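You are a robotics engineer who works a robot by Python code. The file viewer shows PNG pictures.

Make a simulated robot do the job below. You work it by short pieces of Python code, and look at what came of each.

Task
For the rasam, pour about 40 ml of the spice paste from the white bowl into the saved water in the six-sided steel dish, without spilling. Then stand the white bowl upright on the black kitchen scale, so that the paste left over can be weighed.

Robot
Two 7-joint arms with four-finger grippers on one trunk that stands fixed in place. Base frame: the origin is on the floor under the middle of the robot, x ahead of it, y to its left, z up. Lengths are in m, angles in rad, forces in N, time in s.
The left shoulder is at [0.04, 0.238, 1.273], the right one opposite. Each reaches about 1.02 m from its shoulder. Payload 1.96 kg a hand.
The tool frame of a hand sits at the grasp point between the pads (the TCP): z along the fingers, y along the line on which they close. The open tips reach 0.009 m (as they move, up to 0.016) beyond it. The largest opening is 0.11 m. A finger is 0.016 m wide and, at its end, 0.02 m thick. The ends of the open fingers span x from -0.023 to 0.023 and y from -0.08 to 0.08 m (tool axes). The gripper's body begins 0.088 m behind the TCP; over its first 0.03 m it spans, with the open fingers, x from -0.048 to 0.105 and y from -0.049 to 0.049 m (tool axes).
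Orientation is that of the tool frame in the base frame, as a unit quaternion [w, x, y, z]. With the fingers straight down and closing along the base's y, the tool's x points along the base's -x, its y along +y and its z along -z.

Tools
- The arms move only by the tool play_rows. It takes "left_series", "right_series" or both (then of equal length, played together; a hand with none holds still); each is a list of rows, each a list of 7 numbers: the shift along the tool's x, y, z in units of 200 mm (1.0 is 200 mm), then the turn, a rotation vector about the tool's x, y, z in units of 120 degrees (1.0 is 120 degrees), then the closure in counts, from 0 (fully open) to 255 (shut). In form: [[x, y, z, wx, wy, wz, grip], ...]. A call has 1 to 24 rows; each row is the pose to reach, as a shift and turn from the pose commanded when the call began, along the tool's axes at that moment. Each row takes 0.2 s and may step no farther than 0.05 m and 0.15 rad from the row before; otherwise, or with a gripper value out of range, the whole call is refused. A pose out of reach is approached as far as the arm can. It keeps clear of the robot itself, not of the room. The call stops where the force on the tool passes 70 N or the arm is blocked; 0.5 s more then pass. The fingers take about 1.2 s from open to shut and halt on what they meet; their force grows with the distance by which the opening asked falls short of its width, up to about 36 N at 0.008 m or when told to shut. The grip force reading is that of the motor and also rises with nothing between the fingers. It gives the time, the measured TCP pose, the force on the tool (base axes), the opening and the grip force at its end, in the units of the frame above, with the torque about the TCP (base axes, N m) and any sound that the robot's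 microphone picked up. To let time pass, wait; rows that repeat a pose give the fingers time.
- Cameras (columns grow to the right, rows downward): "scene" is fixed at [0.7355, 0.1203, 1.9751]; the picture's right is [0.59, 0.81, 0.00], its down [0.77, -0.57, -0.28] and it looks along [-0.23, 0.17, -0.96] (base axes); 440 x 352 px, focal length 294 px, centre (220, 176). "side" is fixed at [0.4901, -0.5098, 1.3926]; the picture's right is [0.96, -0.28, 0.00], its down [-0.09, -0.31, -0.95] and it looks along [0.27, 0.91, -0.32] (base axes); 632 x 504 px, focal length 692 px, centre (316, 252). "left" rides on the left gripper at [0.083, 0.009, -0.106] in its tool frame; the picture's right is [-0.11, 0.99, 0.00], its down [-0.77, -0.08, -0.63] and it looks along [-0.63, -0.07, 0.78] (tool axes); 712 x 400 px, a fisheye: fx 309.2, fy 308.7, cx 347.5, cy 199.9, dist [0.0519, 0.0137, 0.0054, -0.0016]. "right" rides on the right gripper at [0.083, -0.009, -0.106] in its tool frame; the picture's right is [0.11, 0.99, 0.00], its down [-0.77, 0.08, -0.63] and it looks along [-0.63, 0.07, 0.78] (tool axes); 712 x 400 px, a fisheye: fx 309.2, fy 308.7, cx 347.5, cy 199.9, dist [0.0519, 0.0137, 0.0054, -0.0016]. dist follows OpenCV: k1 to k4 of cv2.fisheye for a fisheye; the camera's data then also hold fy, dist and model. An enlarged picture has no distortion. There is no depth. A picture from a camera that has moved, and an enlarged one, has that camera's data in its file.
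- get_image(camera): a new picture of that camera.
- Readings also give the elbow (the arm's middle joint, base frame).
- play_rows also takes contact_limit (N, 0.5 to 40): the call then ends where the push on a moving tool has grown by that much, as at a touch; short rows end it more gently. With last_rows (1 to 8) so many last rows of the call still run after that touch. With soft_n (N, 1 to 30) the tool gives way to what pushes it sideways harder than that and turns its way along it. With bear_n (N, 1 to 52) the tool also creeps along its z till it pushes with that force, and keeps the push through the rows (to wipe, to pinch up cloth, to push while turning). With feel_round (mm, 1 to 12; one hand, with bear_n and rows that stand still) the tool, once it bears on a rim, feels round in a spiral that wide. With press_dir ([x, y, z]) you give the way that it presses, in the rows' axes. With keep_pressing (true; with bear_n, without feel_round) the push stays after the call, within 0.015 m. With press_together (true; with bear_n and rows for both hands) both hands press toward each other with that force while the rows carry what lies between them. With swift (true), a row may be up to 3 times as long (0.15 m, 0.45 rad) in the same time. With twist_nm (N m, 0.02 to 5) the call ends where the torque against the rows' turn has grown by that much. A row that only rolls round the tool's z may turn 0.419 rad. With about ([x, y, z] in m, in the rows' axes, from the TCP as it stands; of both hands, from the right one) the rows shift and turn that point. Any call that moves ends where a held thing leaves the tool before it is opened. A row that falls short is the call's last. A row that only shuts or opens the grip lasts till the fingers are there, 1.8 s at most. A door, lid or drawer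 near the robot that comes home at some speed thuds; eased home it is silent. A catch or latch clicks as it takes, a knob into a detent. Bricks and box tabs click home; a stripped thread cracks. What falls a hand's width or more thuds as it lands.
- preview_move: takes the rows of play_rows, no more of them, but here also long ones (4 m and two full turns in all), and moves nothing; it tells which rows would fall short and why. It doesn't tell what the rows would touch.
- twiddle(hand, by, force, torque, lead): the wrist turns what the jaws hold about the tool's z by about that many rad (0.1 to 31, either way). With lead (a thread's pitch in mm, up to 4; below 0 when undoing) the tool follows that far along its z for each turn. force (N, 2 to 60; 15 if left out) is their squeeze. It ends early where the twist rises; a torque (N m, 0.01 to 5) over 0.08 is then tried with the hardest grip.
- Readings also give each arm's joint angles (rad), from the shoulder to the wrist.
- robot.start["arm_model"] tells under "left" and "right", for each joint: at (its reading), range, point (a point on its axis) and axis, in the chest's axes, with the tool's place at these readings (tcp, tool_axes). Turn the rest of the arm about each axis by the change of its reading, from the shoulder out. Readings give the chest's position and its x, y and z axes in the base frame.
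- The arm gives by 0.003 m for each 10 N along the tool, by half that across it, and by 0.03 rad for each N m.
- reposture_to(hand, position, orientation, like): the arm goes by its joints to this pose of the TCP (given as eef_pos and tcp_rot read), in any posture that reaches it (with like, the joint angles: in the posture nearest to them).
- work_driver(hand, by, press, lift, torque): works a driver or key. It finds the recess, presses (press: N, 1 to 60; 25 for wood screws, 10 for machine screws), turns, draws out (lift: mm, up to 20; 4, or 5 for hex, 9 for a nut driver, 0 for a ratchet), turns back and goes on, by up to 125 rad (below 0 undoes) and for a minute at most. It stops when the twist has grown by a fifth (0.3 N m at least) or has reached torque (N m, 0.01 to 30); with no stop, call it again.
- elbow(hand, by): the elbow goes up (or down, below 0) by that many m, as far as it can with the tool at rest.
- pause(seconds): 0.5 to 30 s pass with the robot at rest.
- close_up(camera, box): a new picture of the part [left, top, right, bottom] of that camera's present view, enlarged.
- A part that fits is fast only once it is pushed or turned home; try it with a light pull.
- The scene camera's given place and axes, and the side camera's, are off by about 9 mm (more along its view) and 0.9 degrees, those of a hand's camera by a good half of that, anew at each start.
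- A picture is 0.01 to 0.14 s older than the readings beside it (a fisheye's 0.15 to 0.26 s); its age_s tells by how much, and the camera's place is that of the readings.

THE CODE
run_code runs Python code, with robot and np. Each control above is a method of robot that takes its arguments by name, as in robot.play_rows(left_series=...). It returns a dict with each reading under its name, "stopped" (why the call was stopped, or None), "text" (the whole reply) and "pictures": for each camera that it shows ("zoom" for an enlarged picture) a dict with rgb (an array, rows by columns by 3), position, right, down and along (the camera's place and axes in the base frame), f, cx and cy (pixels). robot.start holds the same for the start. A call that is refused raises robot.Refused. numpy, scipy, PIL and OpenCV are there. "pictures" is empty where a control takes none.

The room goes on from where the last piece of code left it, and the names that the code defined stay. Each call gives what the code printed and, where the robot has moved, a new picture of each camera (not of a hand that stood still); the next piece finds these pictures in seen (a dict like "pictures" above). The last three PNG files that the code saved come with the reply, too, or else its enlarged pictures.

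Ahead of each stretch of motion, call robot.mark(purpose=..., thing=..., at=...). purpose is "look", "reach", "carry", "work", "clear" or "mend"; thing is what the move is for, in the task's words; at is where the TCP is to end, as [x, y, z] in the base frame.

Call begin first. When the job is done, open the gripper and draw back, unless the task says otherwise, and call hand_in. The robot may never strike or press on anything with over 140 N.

Request:
begin()

```text
The code runs in /workdir/runs/start0.
time: 0.0
left_eef_pos: [0.4929, 0.539, 1.2217]
left_tcp_rot: [0.0, -0.234, 0.972, 0.001]
left_ft_force: [-0.4, -0.5, 0.2]
left_wrist_torque: [0.0, 0.01, -0.01]
left_grip_width: 0.11
left_finger_force: 0.1
left_joint angles: [1.744, -0.141, 1.312, 1.705, 0.517, 2.3, 1.161]
left_elbow: [0.4744, 0.2082, 1.3559]
right_eef_pos: [0.3659, -0.0006, 1.2697]
right_tcp_rot: [0.0, -0.234, 0.972, 0.0]
right_ft_force: [-0.5, -0.3, -0.7]
right_wrist_torque: [0.01, 0.01, -0.02]
right_grip_width: 0.11
right_finger_force: 0.1
right_joint angles: [2.108, 0.312, -1.496, 2.084, -1.59, 1.843, -2.417]
right_elbow: [0.4128, -0.3435, 1.4996]
chest position: [0.0001, 0.0, 1.2735]
chest axes: [[1.0, 0.0, 0.0], [0.0, 1.0, 0.0], [0.0, 0.0, 1.0]]
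at 0 s; pictures: scene, right, left, side
```

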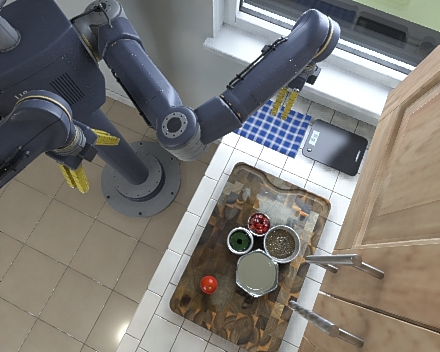

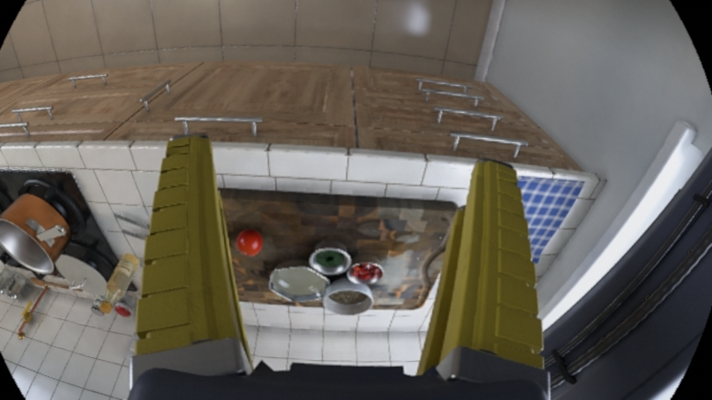

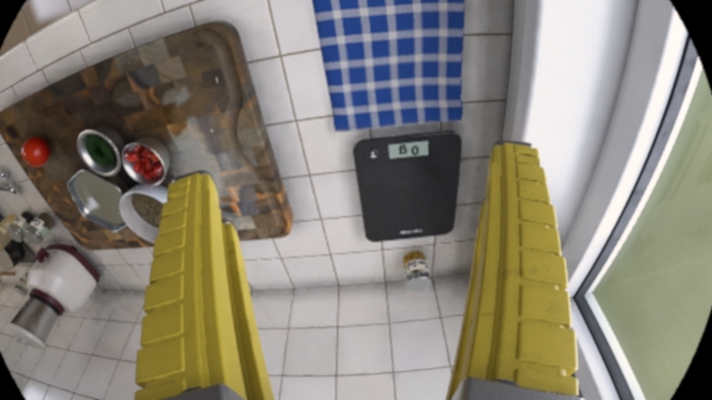

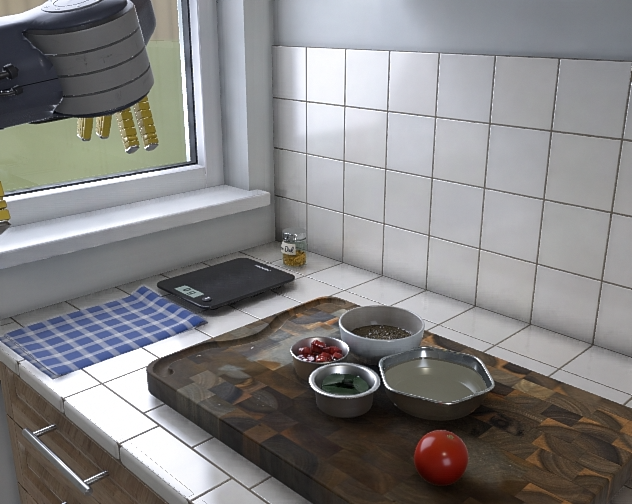

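```python
from PIL import Image
import cv2
print(robot.start.keys())
print(robot.start['arm_model'])
for k,v in robot.start['pictures'].items():
    print(k,{a:b for a,b in v.items() if a!='rgb'})
z1=robot.close_up(camera='side',box=[280,280,510,440])
z2=robot.close_up(camera='scene',box=[215,205,315,305])
z3=robot.close_up(camera='side',box=[140,220,320,330])
for z in (z1,z2,z3):
    print(z['text']); print({a:b for a,b in z['pictures']['zoom'].items() if a!='rgb'}, z['pictures']['zoom']['rgb'].shape)
```

```text
dict_keys(['stopped', 'text', 'time', 'left_eef_pos', 'left_tcp_rot', 'left_ft_force', 'left_wrist_torque', 'left_grip_width', 'left_finger_force', 'left_joint angles', 'left_elbow', 'right_eef_pos', 'right_tcp_rot', 'right_ft_force', 'right_wrist_torque', 'right_grip_width', 'right_finger_force', 'right_joint angles', 'right_elbow', 'chest position', 'chest axes', 'pictures', 'arm_model'])
{'left': {'at': [1.74306, -0.14137, 1.31231, 1.70519, 0.51732, 2.29965, 1.16117], 'range': [[-1.15192, 2.96706], [-0.40143, 2.56563], [-2.56563, 2.56563], [0.03491, 2.51327], [-2.86234, 2.86234], [-2.86234, 2.86234], [-3.00197, 3.00197]], 'point': [[0.04, 0.1611, 0.0], [0.04, 0.2383, 0.0], [0.1695, 0.2196, 0.0225], [0.4746, 0.2076, 0.0842], [0.5025, 0.3136, 0.1185], [0.4929, 0.5395, 0.1769], [0.4929, 0.5396, 0.1219]], 'axis': [[0.0, -1.0, 0.0], [-0.1714, 0.0, 0.9852], [-0.9754, 0.1408, -0.1697], [-0.2012, -0.2531, 0.9463], [0.0411, -0.9674, -0.25], [-0.55, -0.6695, 0.4994], [-0.0005, -0.0008, 1.0]], 'slides': [False, False, False, False, False, False, False], 'tcp': [0.493, 0.5397, -0.051], 'tool_axes': [[-0.8901, -0.4559, -0.0008], [-0.4559, 0.8901, 0.0004], [0.0005, 0.0008, -1.0]]}, 'right': {'at': [2.10871, 0.31206, -1.49592, 2.0841, -1.59017, 1.84342, -2.41746], 'range':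 [[-1.15192, 2.96706], [-0.40143, 2.56563], [-2.56563, 2.56563], [0.03491, 2.51327], [-2.86234, 2.86234], [-2.86234, 2.86234], [-3.00197, 3.00197]], 'point': [[0.04, -0.1611, 0.0], [0.04, -0.2383, 0.0], [0.1485, -0.2791, 0.0647], [0.4091, -0.3428, 0.2231], [0.4137, -0.2288, 0.2356], [0.3657, -0.0005, 0.2247], [0.3656, -0.0004, 0.1697]], 'axis': [[0.0, -1.0, 0.0], [0.5123, 0.0, -0.8588], [0.8173, -0.3071, 0.4876], [-0.5307, -0.0713, 0.8446], [-0.2057, 0.9775, -0.0467], [-0.8058, 0.3183, -0.4994], [-0.0004, 0.0015, -1.0]], 'slides': [False, False, False, False, False, False, False], 'tcp': [0.3656, -0.0001, -0.0032], 'tool_axes': [[-0.891, -0.454, -0.0003], [-0.454, 0.891, 0.0015], [-0.0004, 0.0015, -1.0]]}}
scene {'position': array([0.7355, 0.1203, 1.9751]), 'right': array([0.5927, 0.8055, 0.    ]), 'down': array([ 0.7734, -0.569 , -0.2794]), 'along': array([-0.2251,  0.1656, -0.9602]), 'f': 293.7, 'cx': 220.0, 'cy': 176.0, 'age_s': 0.027}
right {'position': array([ 0.2972, -0.0455,  1.3767]), 'right': array([-0.5456,  0.838 ,  0.0027]), 'down': array([0.6517, 0.4223, 0.6301]), 'along': array([ 0.5269,  0.3455, -0.7765]), 'f': 309.2, 'cx': 347.5, 'cy': 199.9, 'fy': 308.7, 'dist': array([ 0.0519,  0.0137,  0.0054, -0.0016]), 'model': 'fisheye', 'age_s': 0.187}
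left {'position': array([0.4157, 0.5104, 1.3297]), 'right': array([-3.575e-01,  9.339e-01,  6.000e-04]), 'down': array([0.726 , 0.2776, 0.6292]), 'along': array([ 0.5875,  0.2254, -0.7773]), 'f': 309.2, 'cx': 347.5, 'cy': 199.9, 'fy': 308.7, 'dist': array([ 0.0519,  0.0137,  0.0054, -0.0016]), 'model': 'fisheye', 'age_s': 0.2}
side {'position': array([ 0.4901, -0.5098,  1.3926]), 'right': array([ 0.9587, -0.2845,  0.    ]), 'down': array([-0.0911, -0.3068, -0.9474]), 'along': array([ 0.2695,  0.9082, -0.3201]), 'f': 692.4, 'cx': 316.0, 'cy': 252.0, 'age_s': 0.046}
2.75 times; it has an f, cx and cy of its own
{'position': array([ 0.4901, -0.5098,  1.3926]), 'right': array([ 0.9587, -0.2845,  0.    ]), 'down': array([-0.0911, -0.3068, -0.9474]), 'along': array([ 0.2695,  0.9082, -0.3201]), 'f': 1902.5, 'cx': 98.9, 'cy': -44.8, 'age_s': 0.046} (504, 632, 3)
3.52 times; it has an f, cx and cy of its own
{'position': array([0.7355, 0.1203, 1.9751]), 'right': array([0.5927, 0.8055, 0.    ]), 'down': array([ 0.7734, -0.569 , -0.2794]), 'along': array([-0.2251,  0.1656, -0.9602]), 'f': 1034.0, 'cx': 61.6, 'cy': -102.1, 'age_s': 0.027} (352, 440, 3)
3.51 times; it has an f, cx and cy of its own
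{'position': array([ 0.4901, -0.5098,  1.3926]), 'right': array([ 0.9587, -0.2845,  0.    ]), 'down': array([-0.0911, -0.3068, -0.9474]), 'along': array([ 0.2695,  0.9082, -0.3201]), 'f': 2431.0, 'cx': 618.0, 'cy': 171.2, 'age_s': 0.046} (504, 632, 3)
at 0 s; pictures: 002_zoom.png, 003_zoom.png, 004_zoom.png
```

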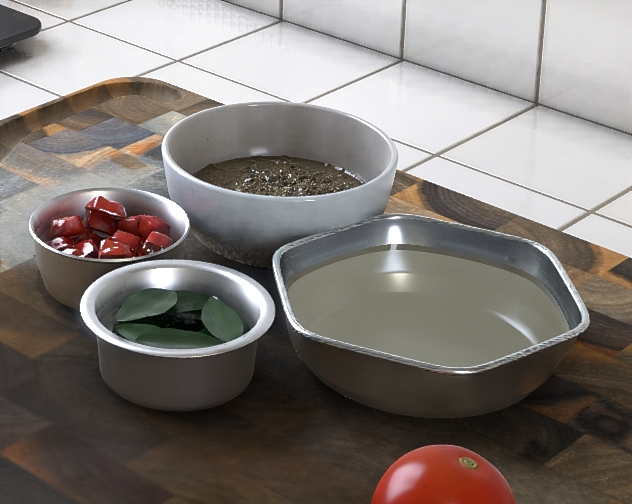

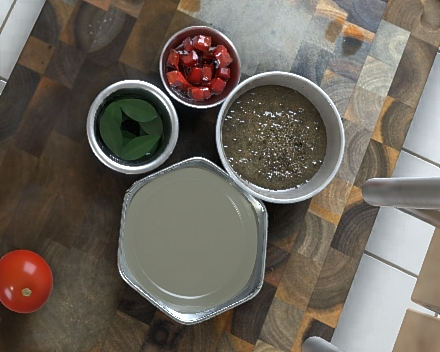

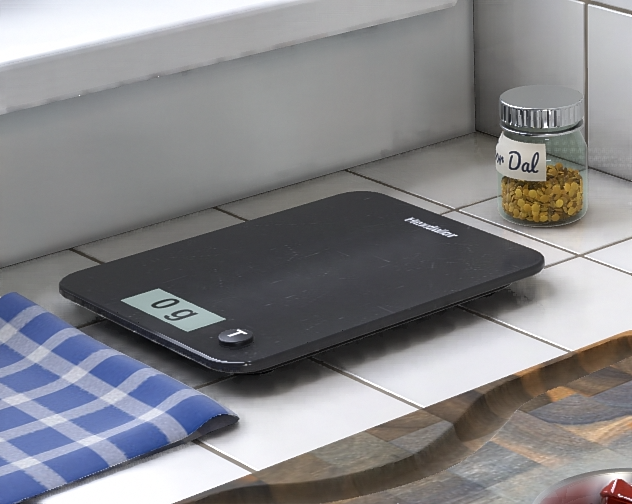

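```python
from scipy.spatial.transform import Rotation as Rot
from scipy.optimize import least_squares
def proj(c,P):
    P=np.atleast_2d(P)-c['position']
    x=P@c['right'];y=P@c['down'];z=P@c['along']
    if c.get('model')=='fisheye':
        r=np.hypot(x,y);th=np.arctan2(r,z);k=c['dist']
        td=th*(1+k[0]*th**2+k[1]*th**4+k[2]*th**6+k[3]*th**8)
        return np.stack([c['cx']+c['f']*td*x/r,c['cy']+c['fy']*td*y/r],1)
    return np.stack([c['cx']+c['f']*x/z,c['cy']+c.get('fy',c['f'])*y/z],1)
def ray(c,u,v):
    x=(u-c['cx'])/c['f'];y=(v-c['cy'])/c.get('fy',c['f'])
    if c.get('model')=='fisheye':
        td=np.hypot(x,y);k=c['dist'];th=td
        for i in range(20): th=td/(1+k[0]*th**2+k[1]*th**4+k[2]*th**6+k[3]*th**8)
        d=np.sin(th)*(x*c['right']+y*c['down'])/td+np.cos(th)*c['along']
    else: d=x*c['right']+y*c['down']+c['along']
    return d/np.linalg.norm(d)
def onz(c,u,v,z):
    d=ray(c,u,v);return c['position']+d*(z-c['position'][2])/d[2]
def tri(obs):
    A=np.zeros((3,3));b=np.zeros(3)
    for c,u,v in obs:
        d=ray(c,u,v);M=np.eye(3)-np.outer(d,d);A+=M;b+=M@c['position']
    P=np.linalg.solve(A,b)
    return P,[np.linalg.norm(np.cross(P-c['position'],ray(c,u,v))) for c,u,v in obs]
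def zoom(cam,box,name=None,s=1):
    z=robot.close_up(camera=cam,box=box)['pictures']['zoom']
    if name:
        im=Image.fromarray(z['rgb']); im=im.resize((im.width*s,im.height*s),Image.BICUBIC); im.save(name)
    return z
S0=robot.start['pictures']
Z1,Z2,Z3=[z['pictures']['zoom'] for z in (z1,z2,z3)]
Zb=zoom('side',[330,295,435,379],'b_side.png',2)
Zs=zoom('scene',[246,214,319,273],'b_scene.png',3)
Zr=zoom('right',[260,235,400,320],'b_right.png',2)
```

```text
at 0 s; pictures: b_side.png, b_scene.png, b_right.png
```

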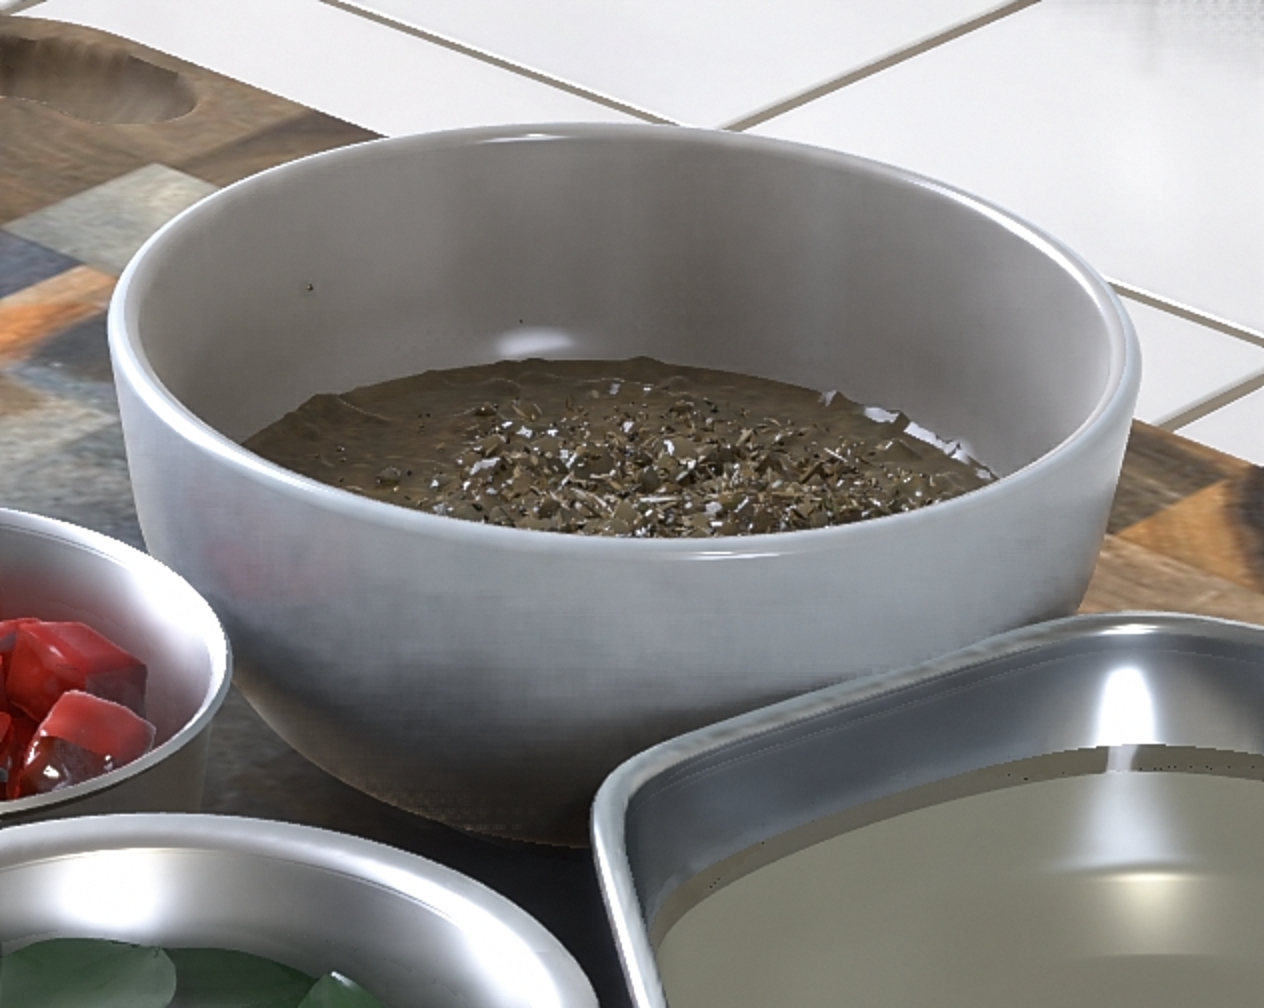

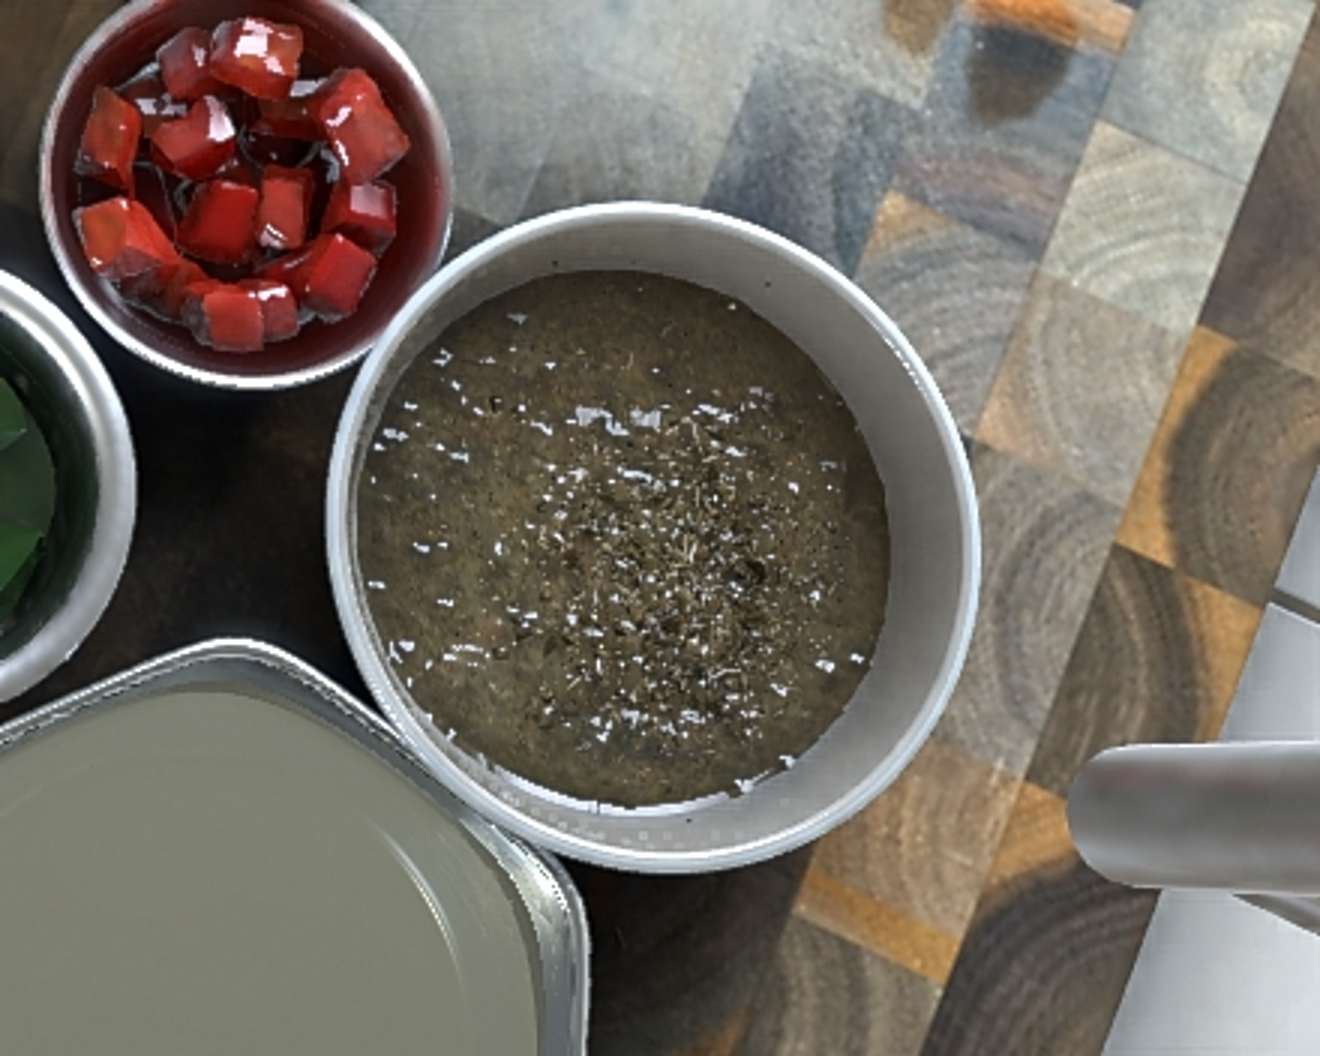

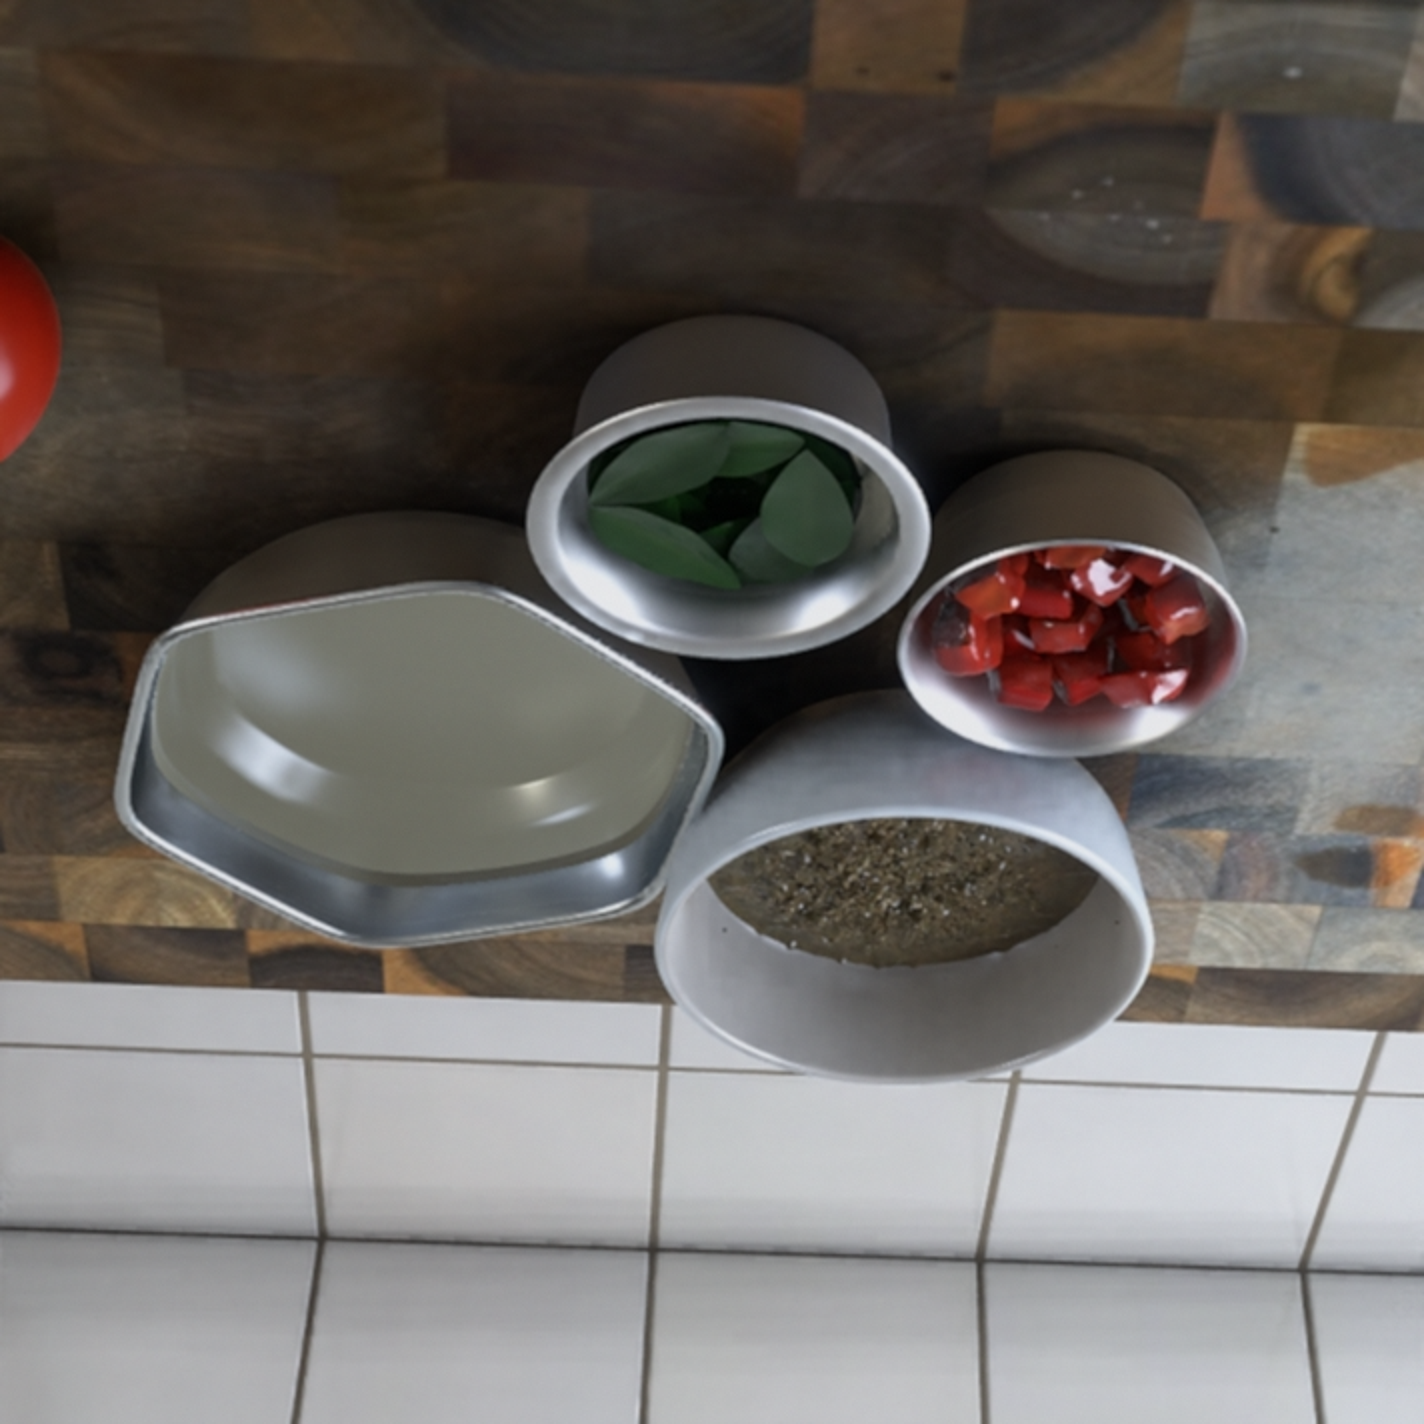

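```python
Zl=zoom('left',[55,110,195,250],'b_left.png',2)
Zl2=zoom('left',[330,110,490,300],'b_left2.png',2)
Zs2=zoom('scene',[285,105,385,185],'b_scene2.png',3)
for z in (Zr,Zl,Zl2,Zs2,Zb,Zs): print({a:b for a,b in z.items() if a!='rgb'},z['rgb'].shape)
```

```text
{'position': array([ 0.2972, -0.0455,  1.3767]), 'right': array([-0.5456,  0.838 ,  0.0027]), 'down': array([0.6517, 0.4223, 0.6301]), 'along': array([ 0.5269,  0.3455, -0.7765]), 'f': 1479.7, 'cx': 447.5, 'cy': -36.5, 'age_s': 0.187} (712, 712, 3)
{'position': array([0.4157, 0.5104, 1.3297]), 'right': array([-3.575e-01,  9.339e-01,  6.000e-04]), 'down': array([0.726 , 0.2776, 0.6292]), 'along': array([ 0.5875,  0.2254, -0.7773]), 'f': 930.3, 'cx': 1204.9, 'cy': 440.1, 'age_s': 0.2} (712, 712, 3)
{'position': array([0.4157, 0.5104, 1.3297]), 'right': array([-3.575e-01,  9.339e-01,  6.000e-04]), 'down': array([0.726 , 0.2776, 0.6292]), 'along': array([ 0.5875,  0.2254, -0.7773]), 'f': 1057.5, 'cx': 119.4, 'cy': 335.8, 'age_s': 0.2} (712, 712, 3)
{'position': array([0.7355, 0.1203, 1.9751]), 'right': array([0.5927, 0.8055, 0.    ]), 'down': array([ 0.7734, -0.569 , -0.2794]), 'along': array([-0.2251,  0.1656, -0.9602]), 'f': 1292.5, 'cx': -286.0, 'cy': 312.4, 'age_s': 0.027} (352, 440, 3)
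{'position': array([ 0.4901, -0.5098,  1.3926]), 'right': array([ 0.9587, -0.2845,  0.    ]), 'down': array([-0.0911, -0.3068, -0.9474]), 'along': array([ 0.2695,  0.9082, -0.3201]), 'f': 4154.2, 'cx': -83.0, 'cy': -258.0, 'age_s': 0.046} (504, 632, 3)
{'position': array([0.7355, 0.1203, 1.9751]), 'right': array([0.5927, 0.8055, 0.    ]), 'down': array([ 0.7734, -0.569 , -0.2794]), 'along': array([-0.2251,  0.1656, -0.9602]), 'f': 1752.5, 'cx': -152.9, 'cy': -226.7, 'age_s': 0.027} (352, 440, 3)
at 0 s; pictures: b_left.png, b_left2.png, b_scene2.png
```

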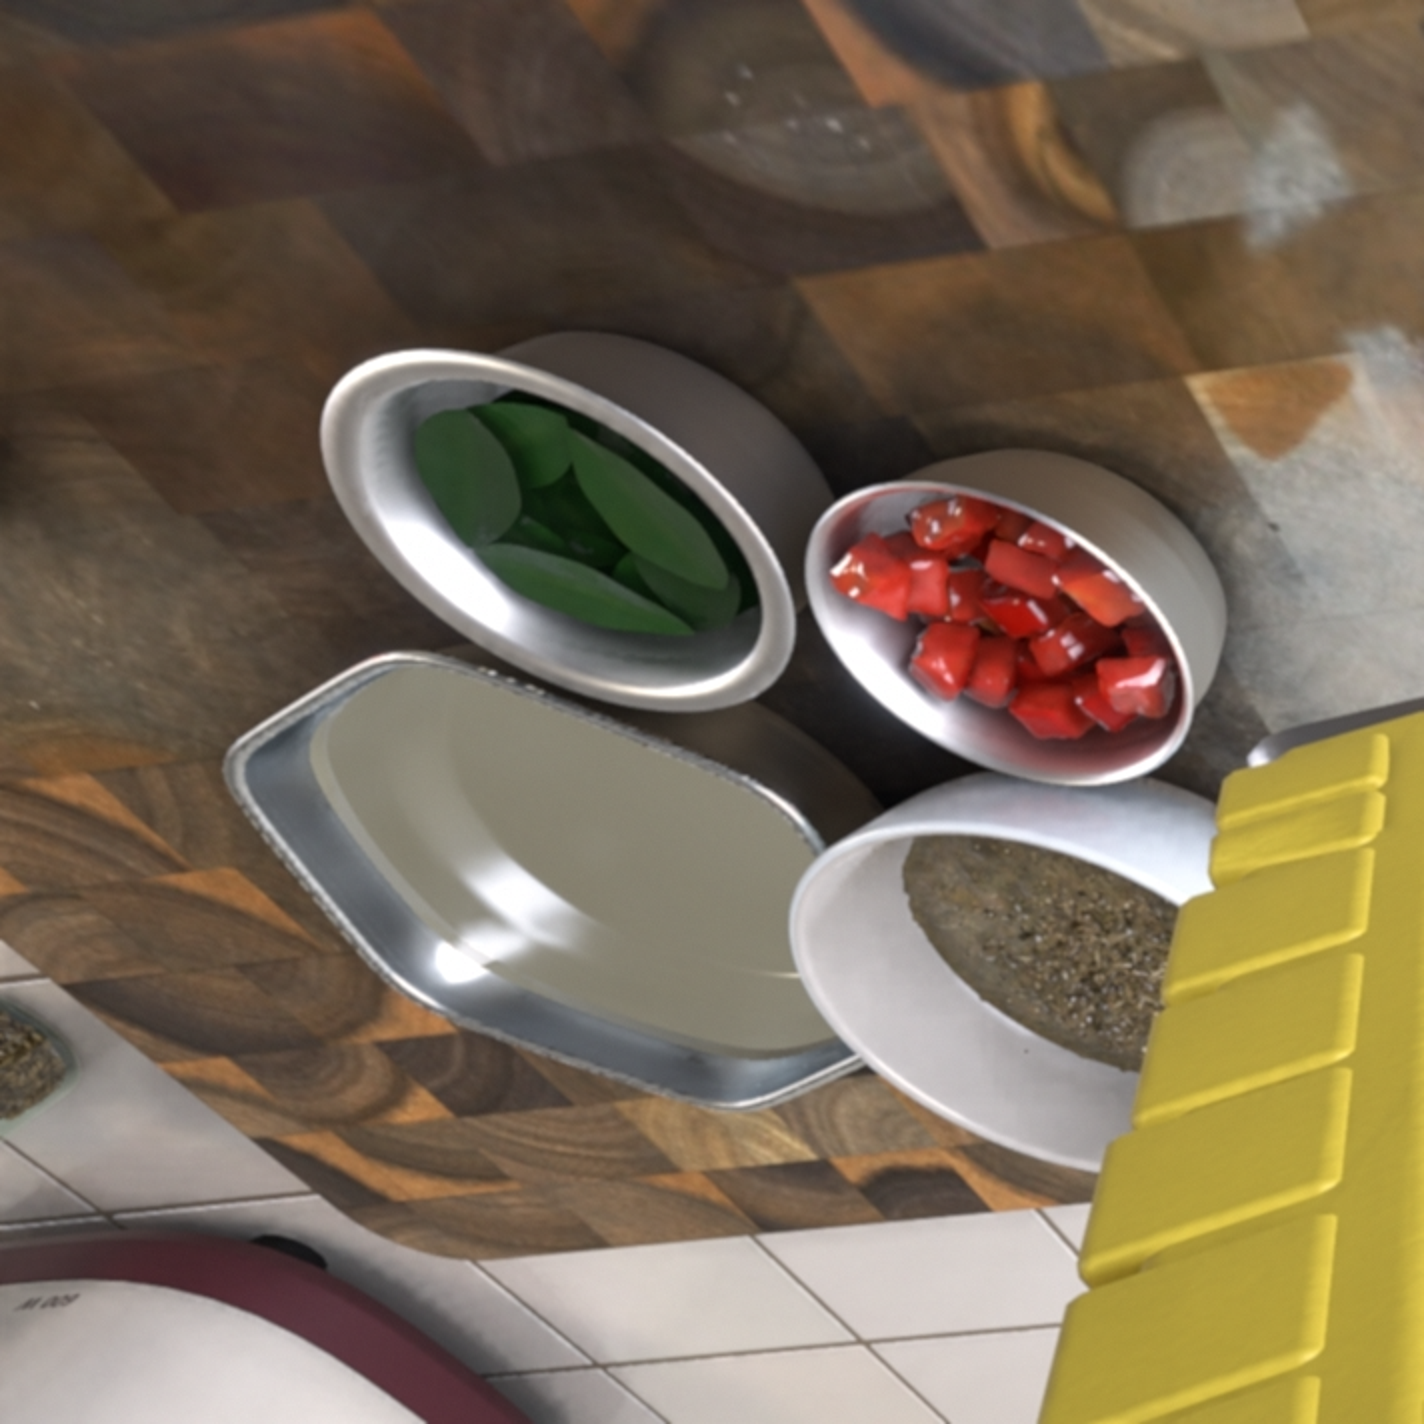

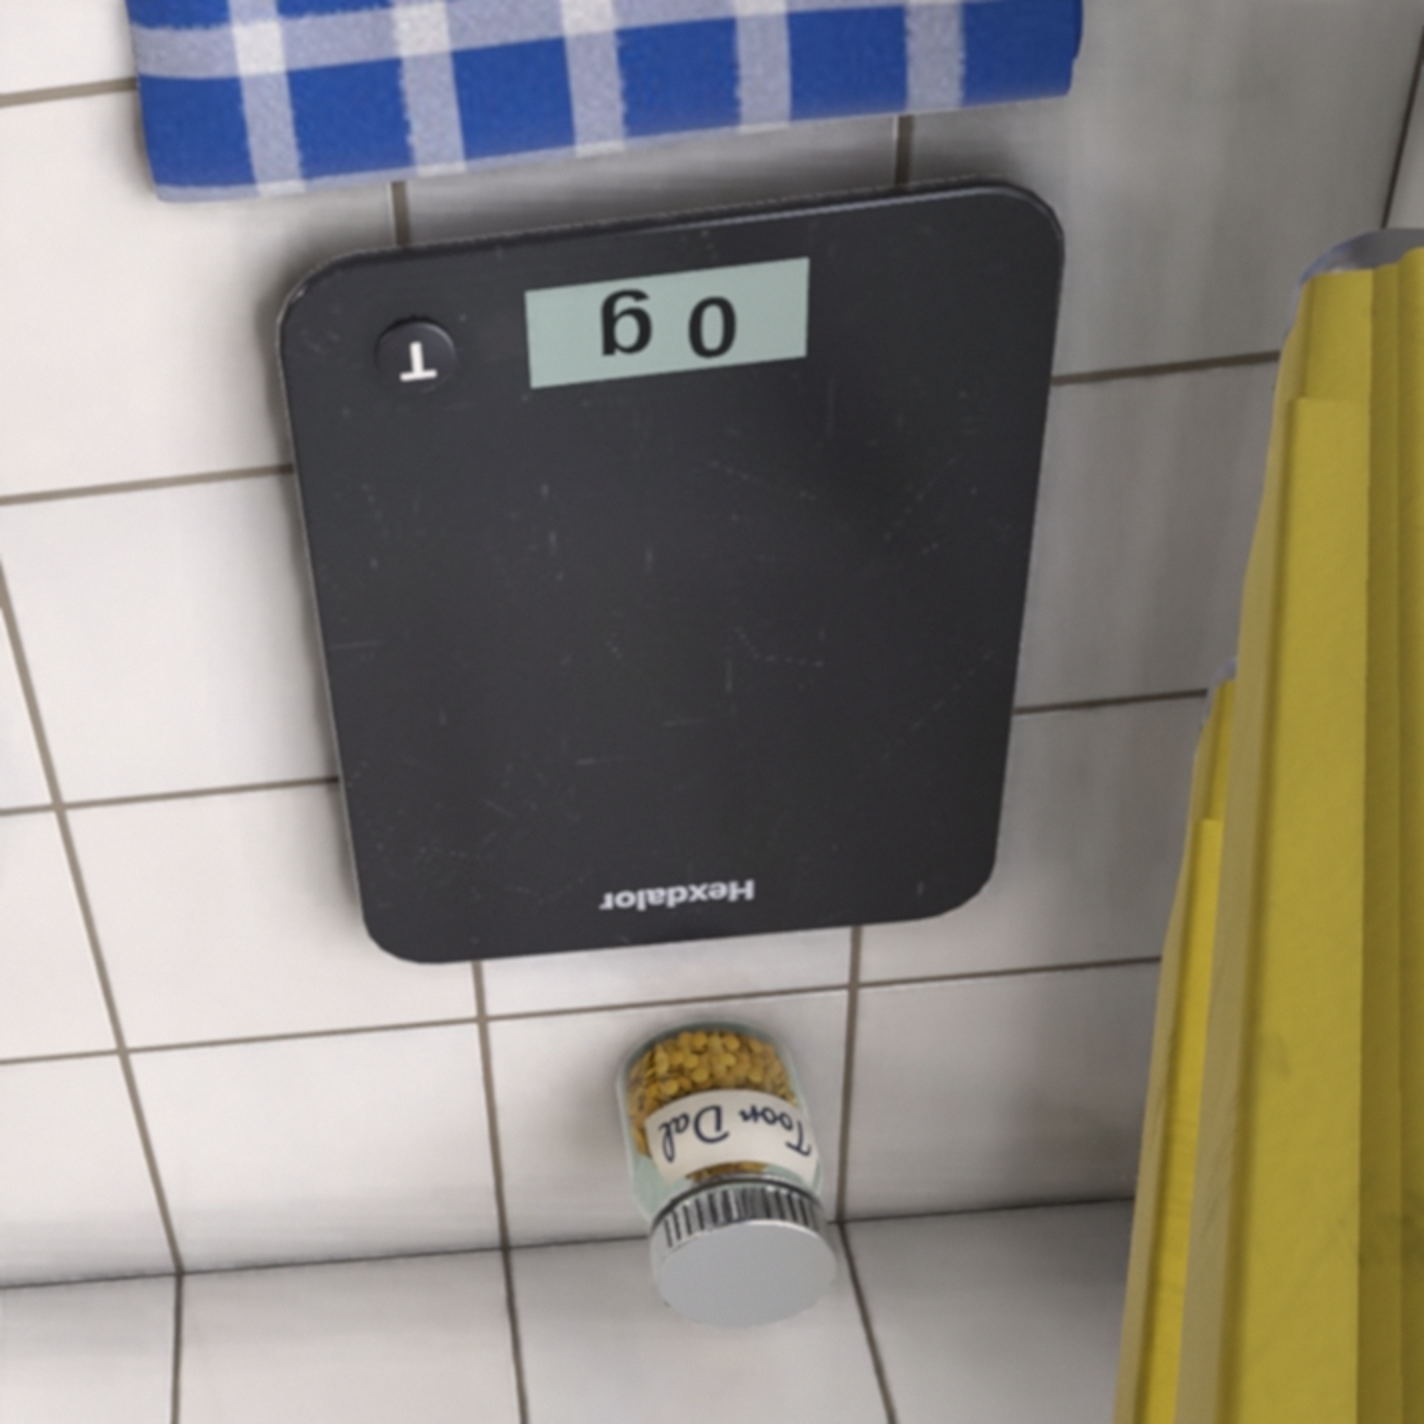

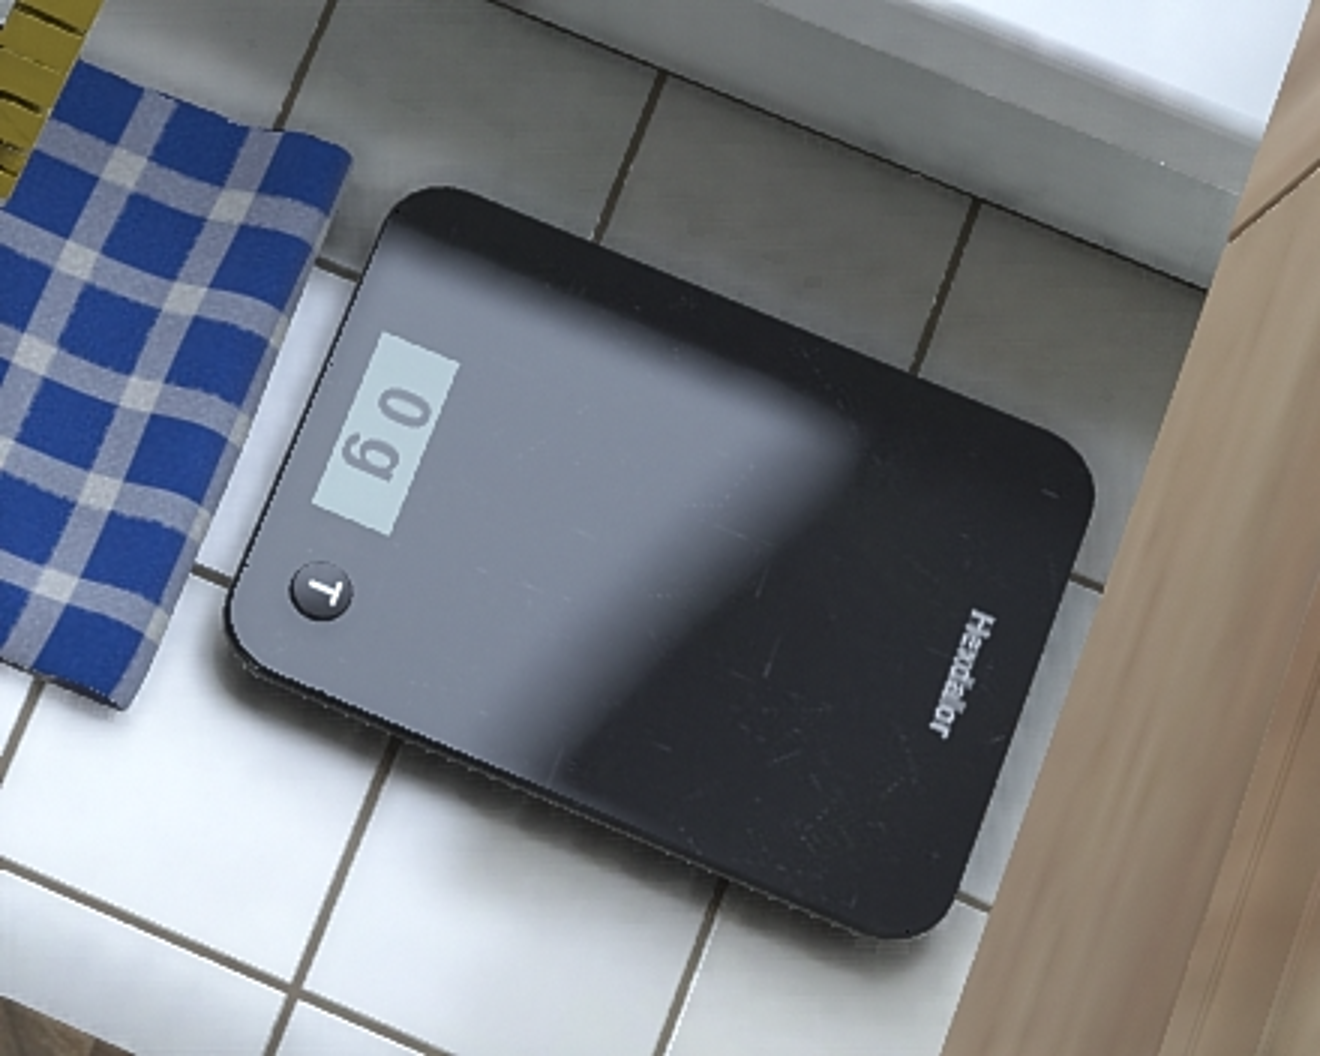

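```python
disp={'A':[(Zl2,525/2,291/2),(Zs2,311/3,503/3),(Z3,186,332)],
'B':[(Zl2,809/2,257/2),(Zs2,383/3,331/3),(Z3,121,300)],
'C':[(Zl2,806/2,356/2),(Zs2,461/3,362/3),(Z3,158,288)],
'D':[(Zl2,531/2,388/2),(Zs2,389/3,537/3),(Z3,226,319)]}
np.set_printoptions(precision=4,suppress=True,linewidth=160)
for k,o in disp.items(): print(k,*tri(o))
print('spot',tri([(Zr,1274/2,529/2),(Zl,1273/2,527/2)]))
print('w',tri([(Zr,1109/2,182/2),(Zl,745/2,72/2)]))
print('bowl',tri([(Zb,624/2,335/2),(Zs,654/3,536/3),(Zr,904/2,940/2)]))
def ortho(c,z,x0,x1,y0,y1,res=0.0005):
    xs=np.arange(x0,x1,res);ys=np.arange(y1,y0,-res)
    X,Y=np.meshgrid(xs,ys)
    uv=proj(c,np.stack([X.ravel(),Y.ravel(),np.full(X.size,z)],1)).astype(np.float32)-0.5
    return cv2.remap(c['rgb'],uv[:,0].reshape(X.shape),uv[:,1].reshape(X.shape),cv2.INTER_CUBIC)
Ws=zoom('scene',[150,150,350,350],'w_scene.png',3)
Wd=zoom('side',[130,250,450,504],'w_side.png',2)
Image.fromarray(S0['scene']['rgb']).resize((1320,1056),Image.BICUBIC).save('scene.png')
```

```text
A [0.5969 0.6479 0.9262] [np.float64(0.003712362817791963), np.float64(0.012259323325684824), np.float64(0.00945599306537553)]
B [0.5688 0.7008 0.9263] [np.float64(0.0032217298422298948), np.float64(0.012725194358369711), np.float64(0.010020072626998904)]
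C [0.5897 0.7124 0.9264] [np.float64(0.003470498256223641), np.float64(0.012571141953234572), np.float64(0.00974343270716814)]
D [0.6184 0.6593 0.9262] [np.float64(0.003463912036980657), np.float64(0.012228374883280333), np.float64(0.009693564386872286)]
spot (array([0.7133, 0.3319, 0.9244]), [np.float64(0.003407838124883025), np.float64(0.003407838124883097)])
w (array([0.6398, 0.2312, 0.9261]), [np.float64(0.002762862783966872), np.float64(0.0027628627839668047)])
bowl (array([0.8205, 0.3079, 0.9881]), [np.float64(0.008153254640850103), np.float64(0.012680285904968), np.float64(0.009359660378106862)])
at 0 s; pictures: w_scene.png, w_side.png, scene.png
```

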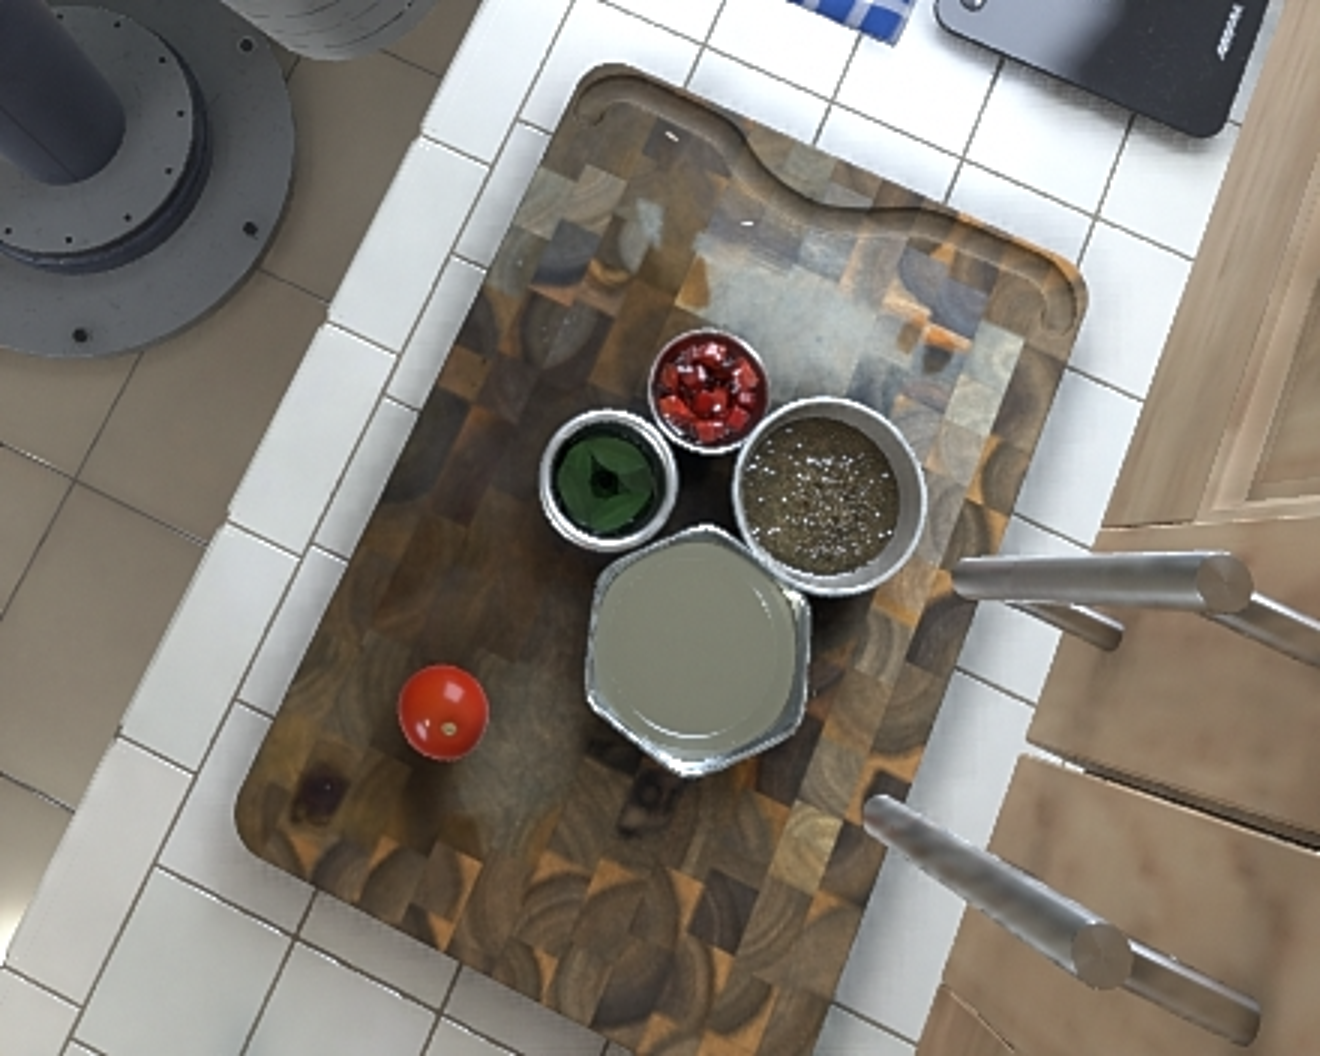

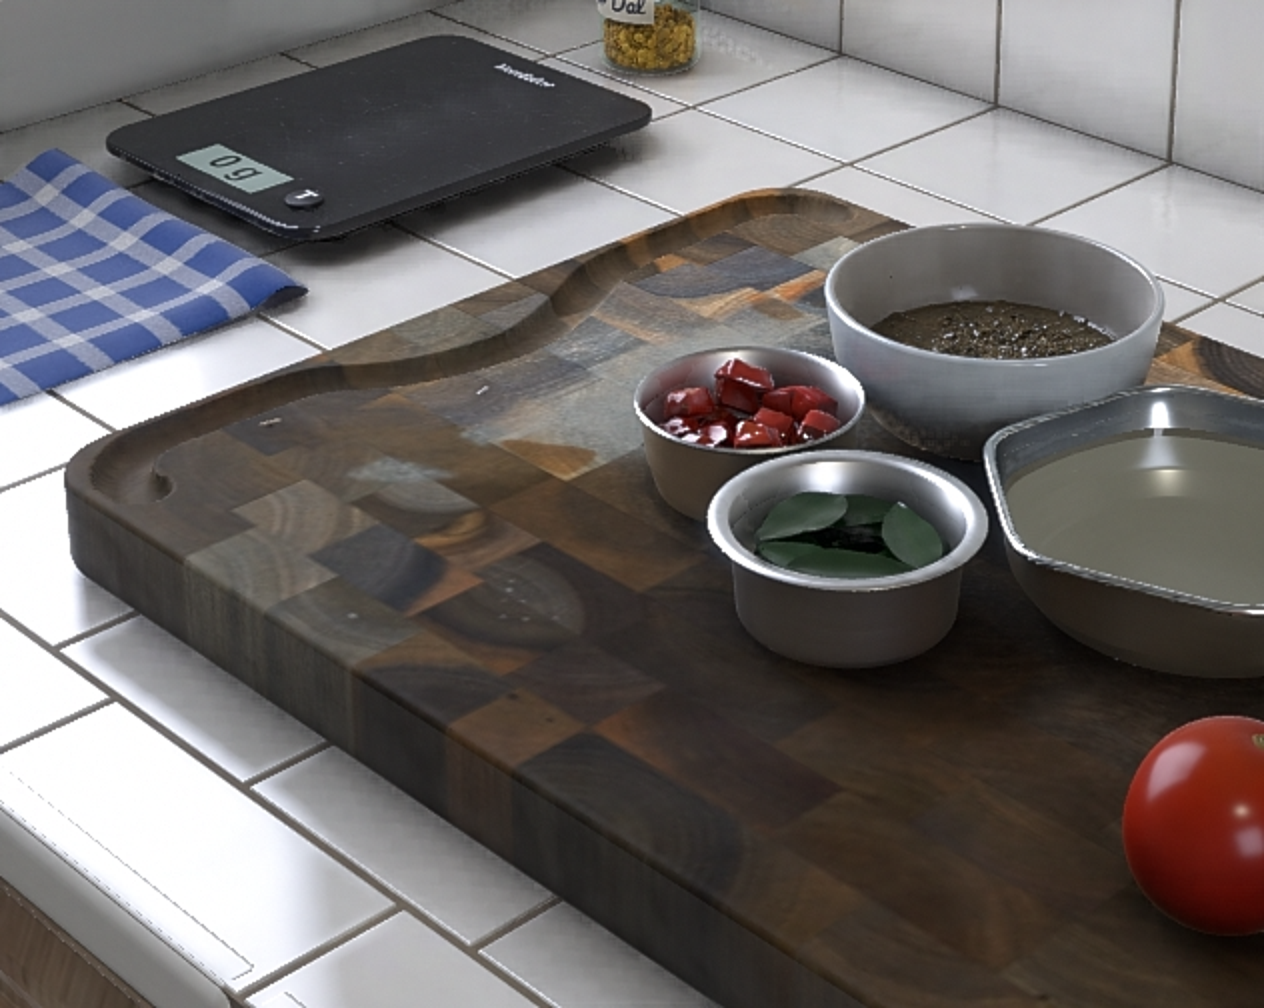

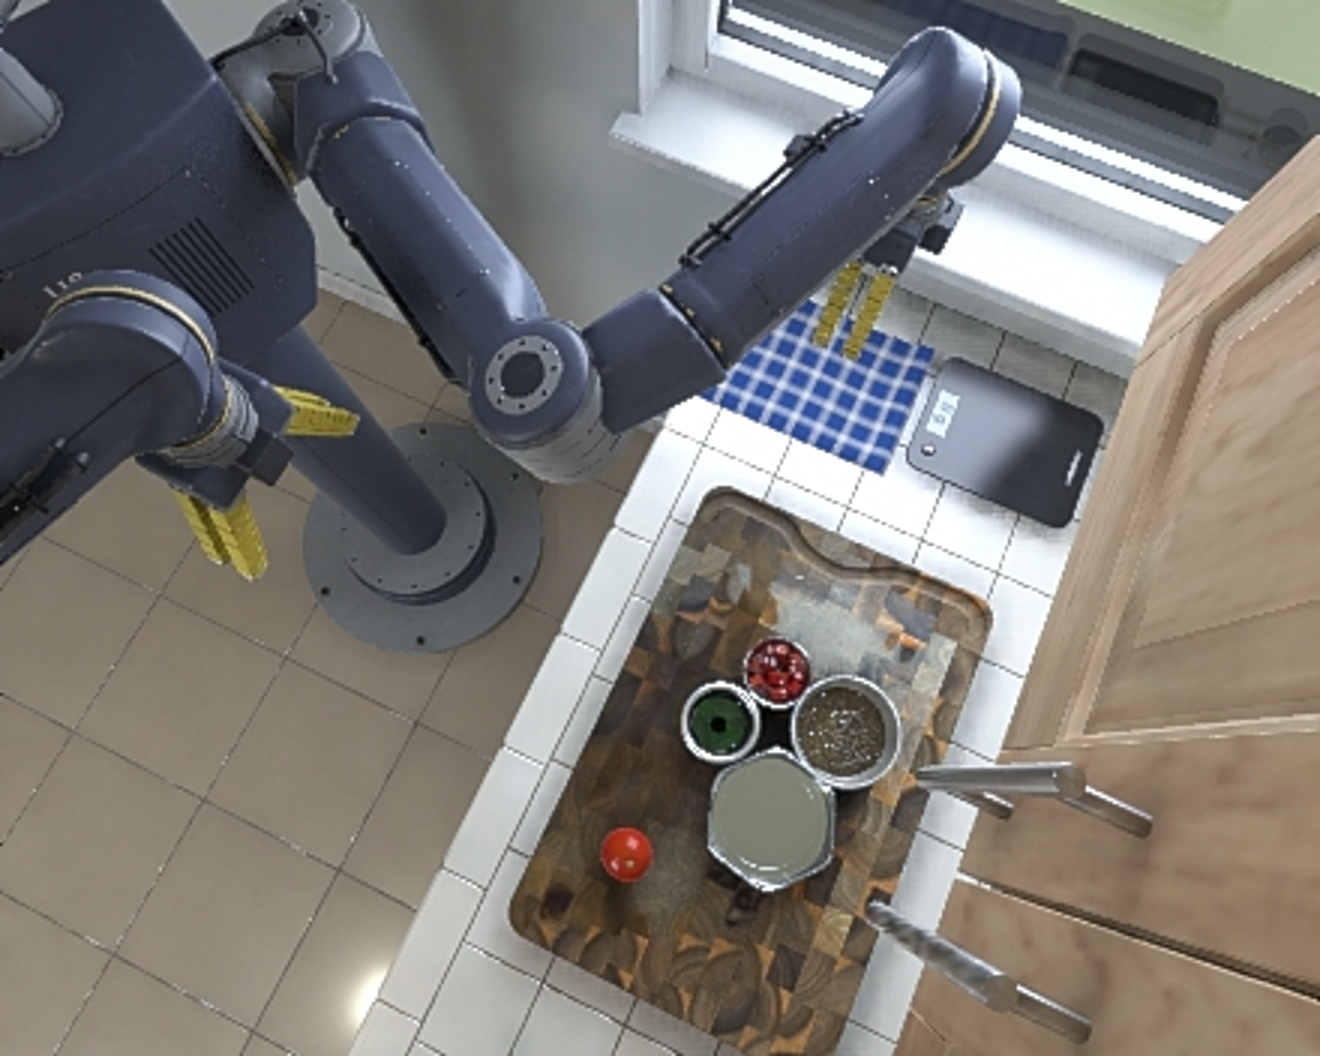

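```python
Wr=zoom('right',[215,170,470,330])
Wl=zoom('left',[60,10,300,260])
Wd2=zoom('side',[330,264,632,504])
ext=(0.42,1.08,-0.12,0.62); res=0.001
O={n:ortho(c,0.935,*ext,res) for n,c in dict(Ws=Ws,Wd=Wd,Wd2=Wd2,Wr=Wr,Wl=Wl,Zr=Zr).items()}
Image.fromarray(np.vstack([np.hstack([O['Ws'],O['Wd'],O['Wd2']]),np.hstack([O['Wr'],O['Wl'],O['Zr']])])).save('o.png')
```

```text
at 0 s; pictures: o.png
```

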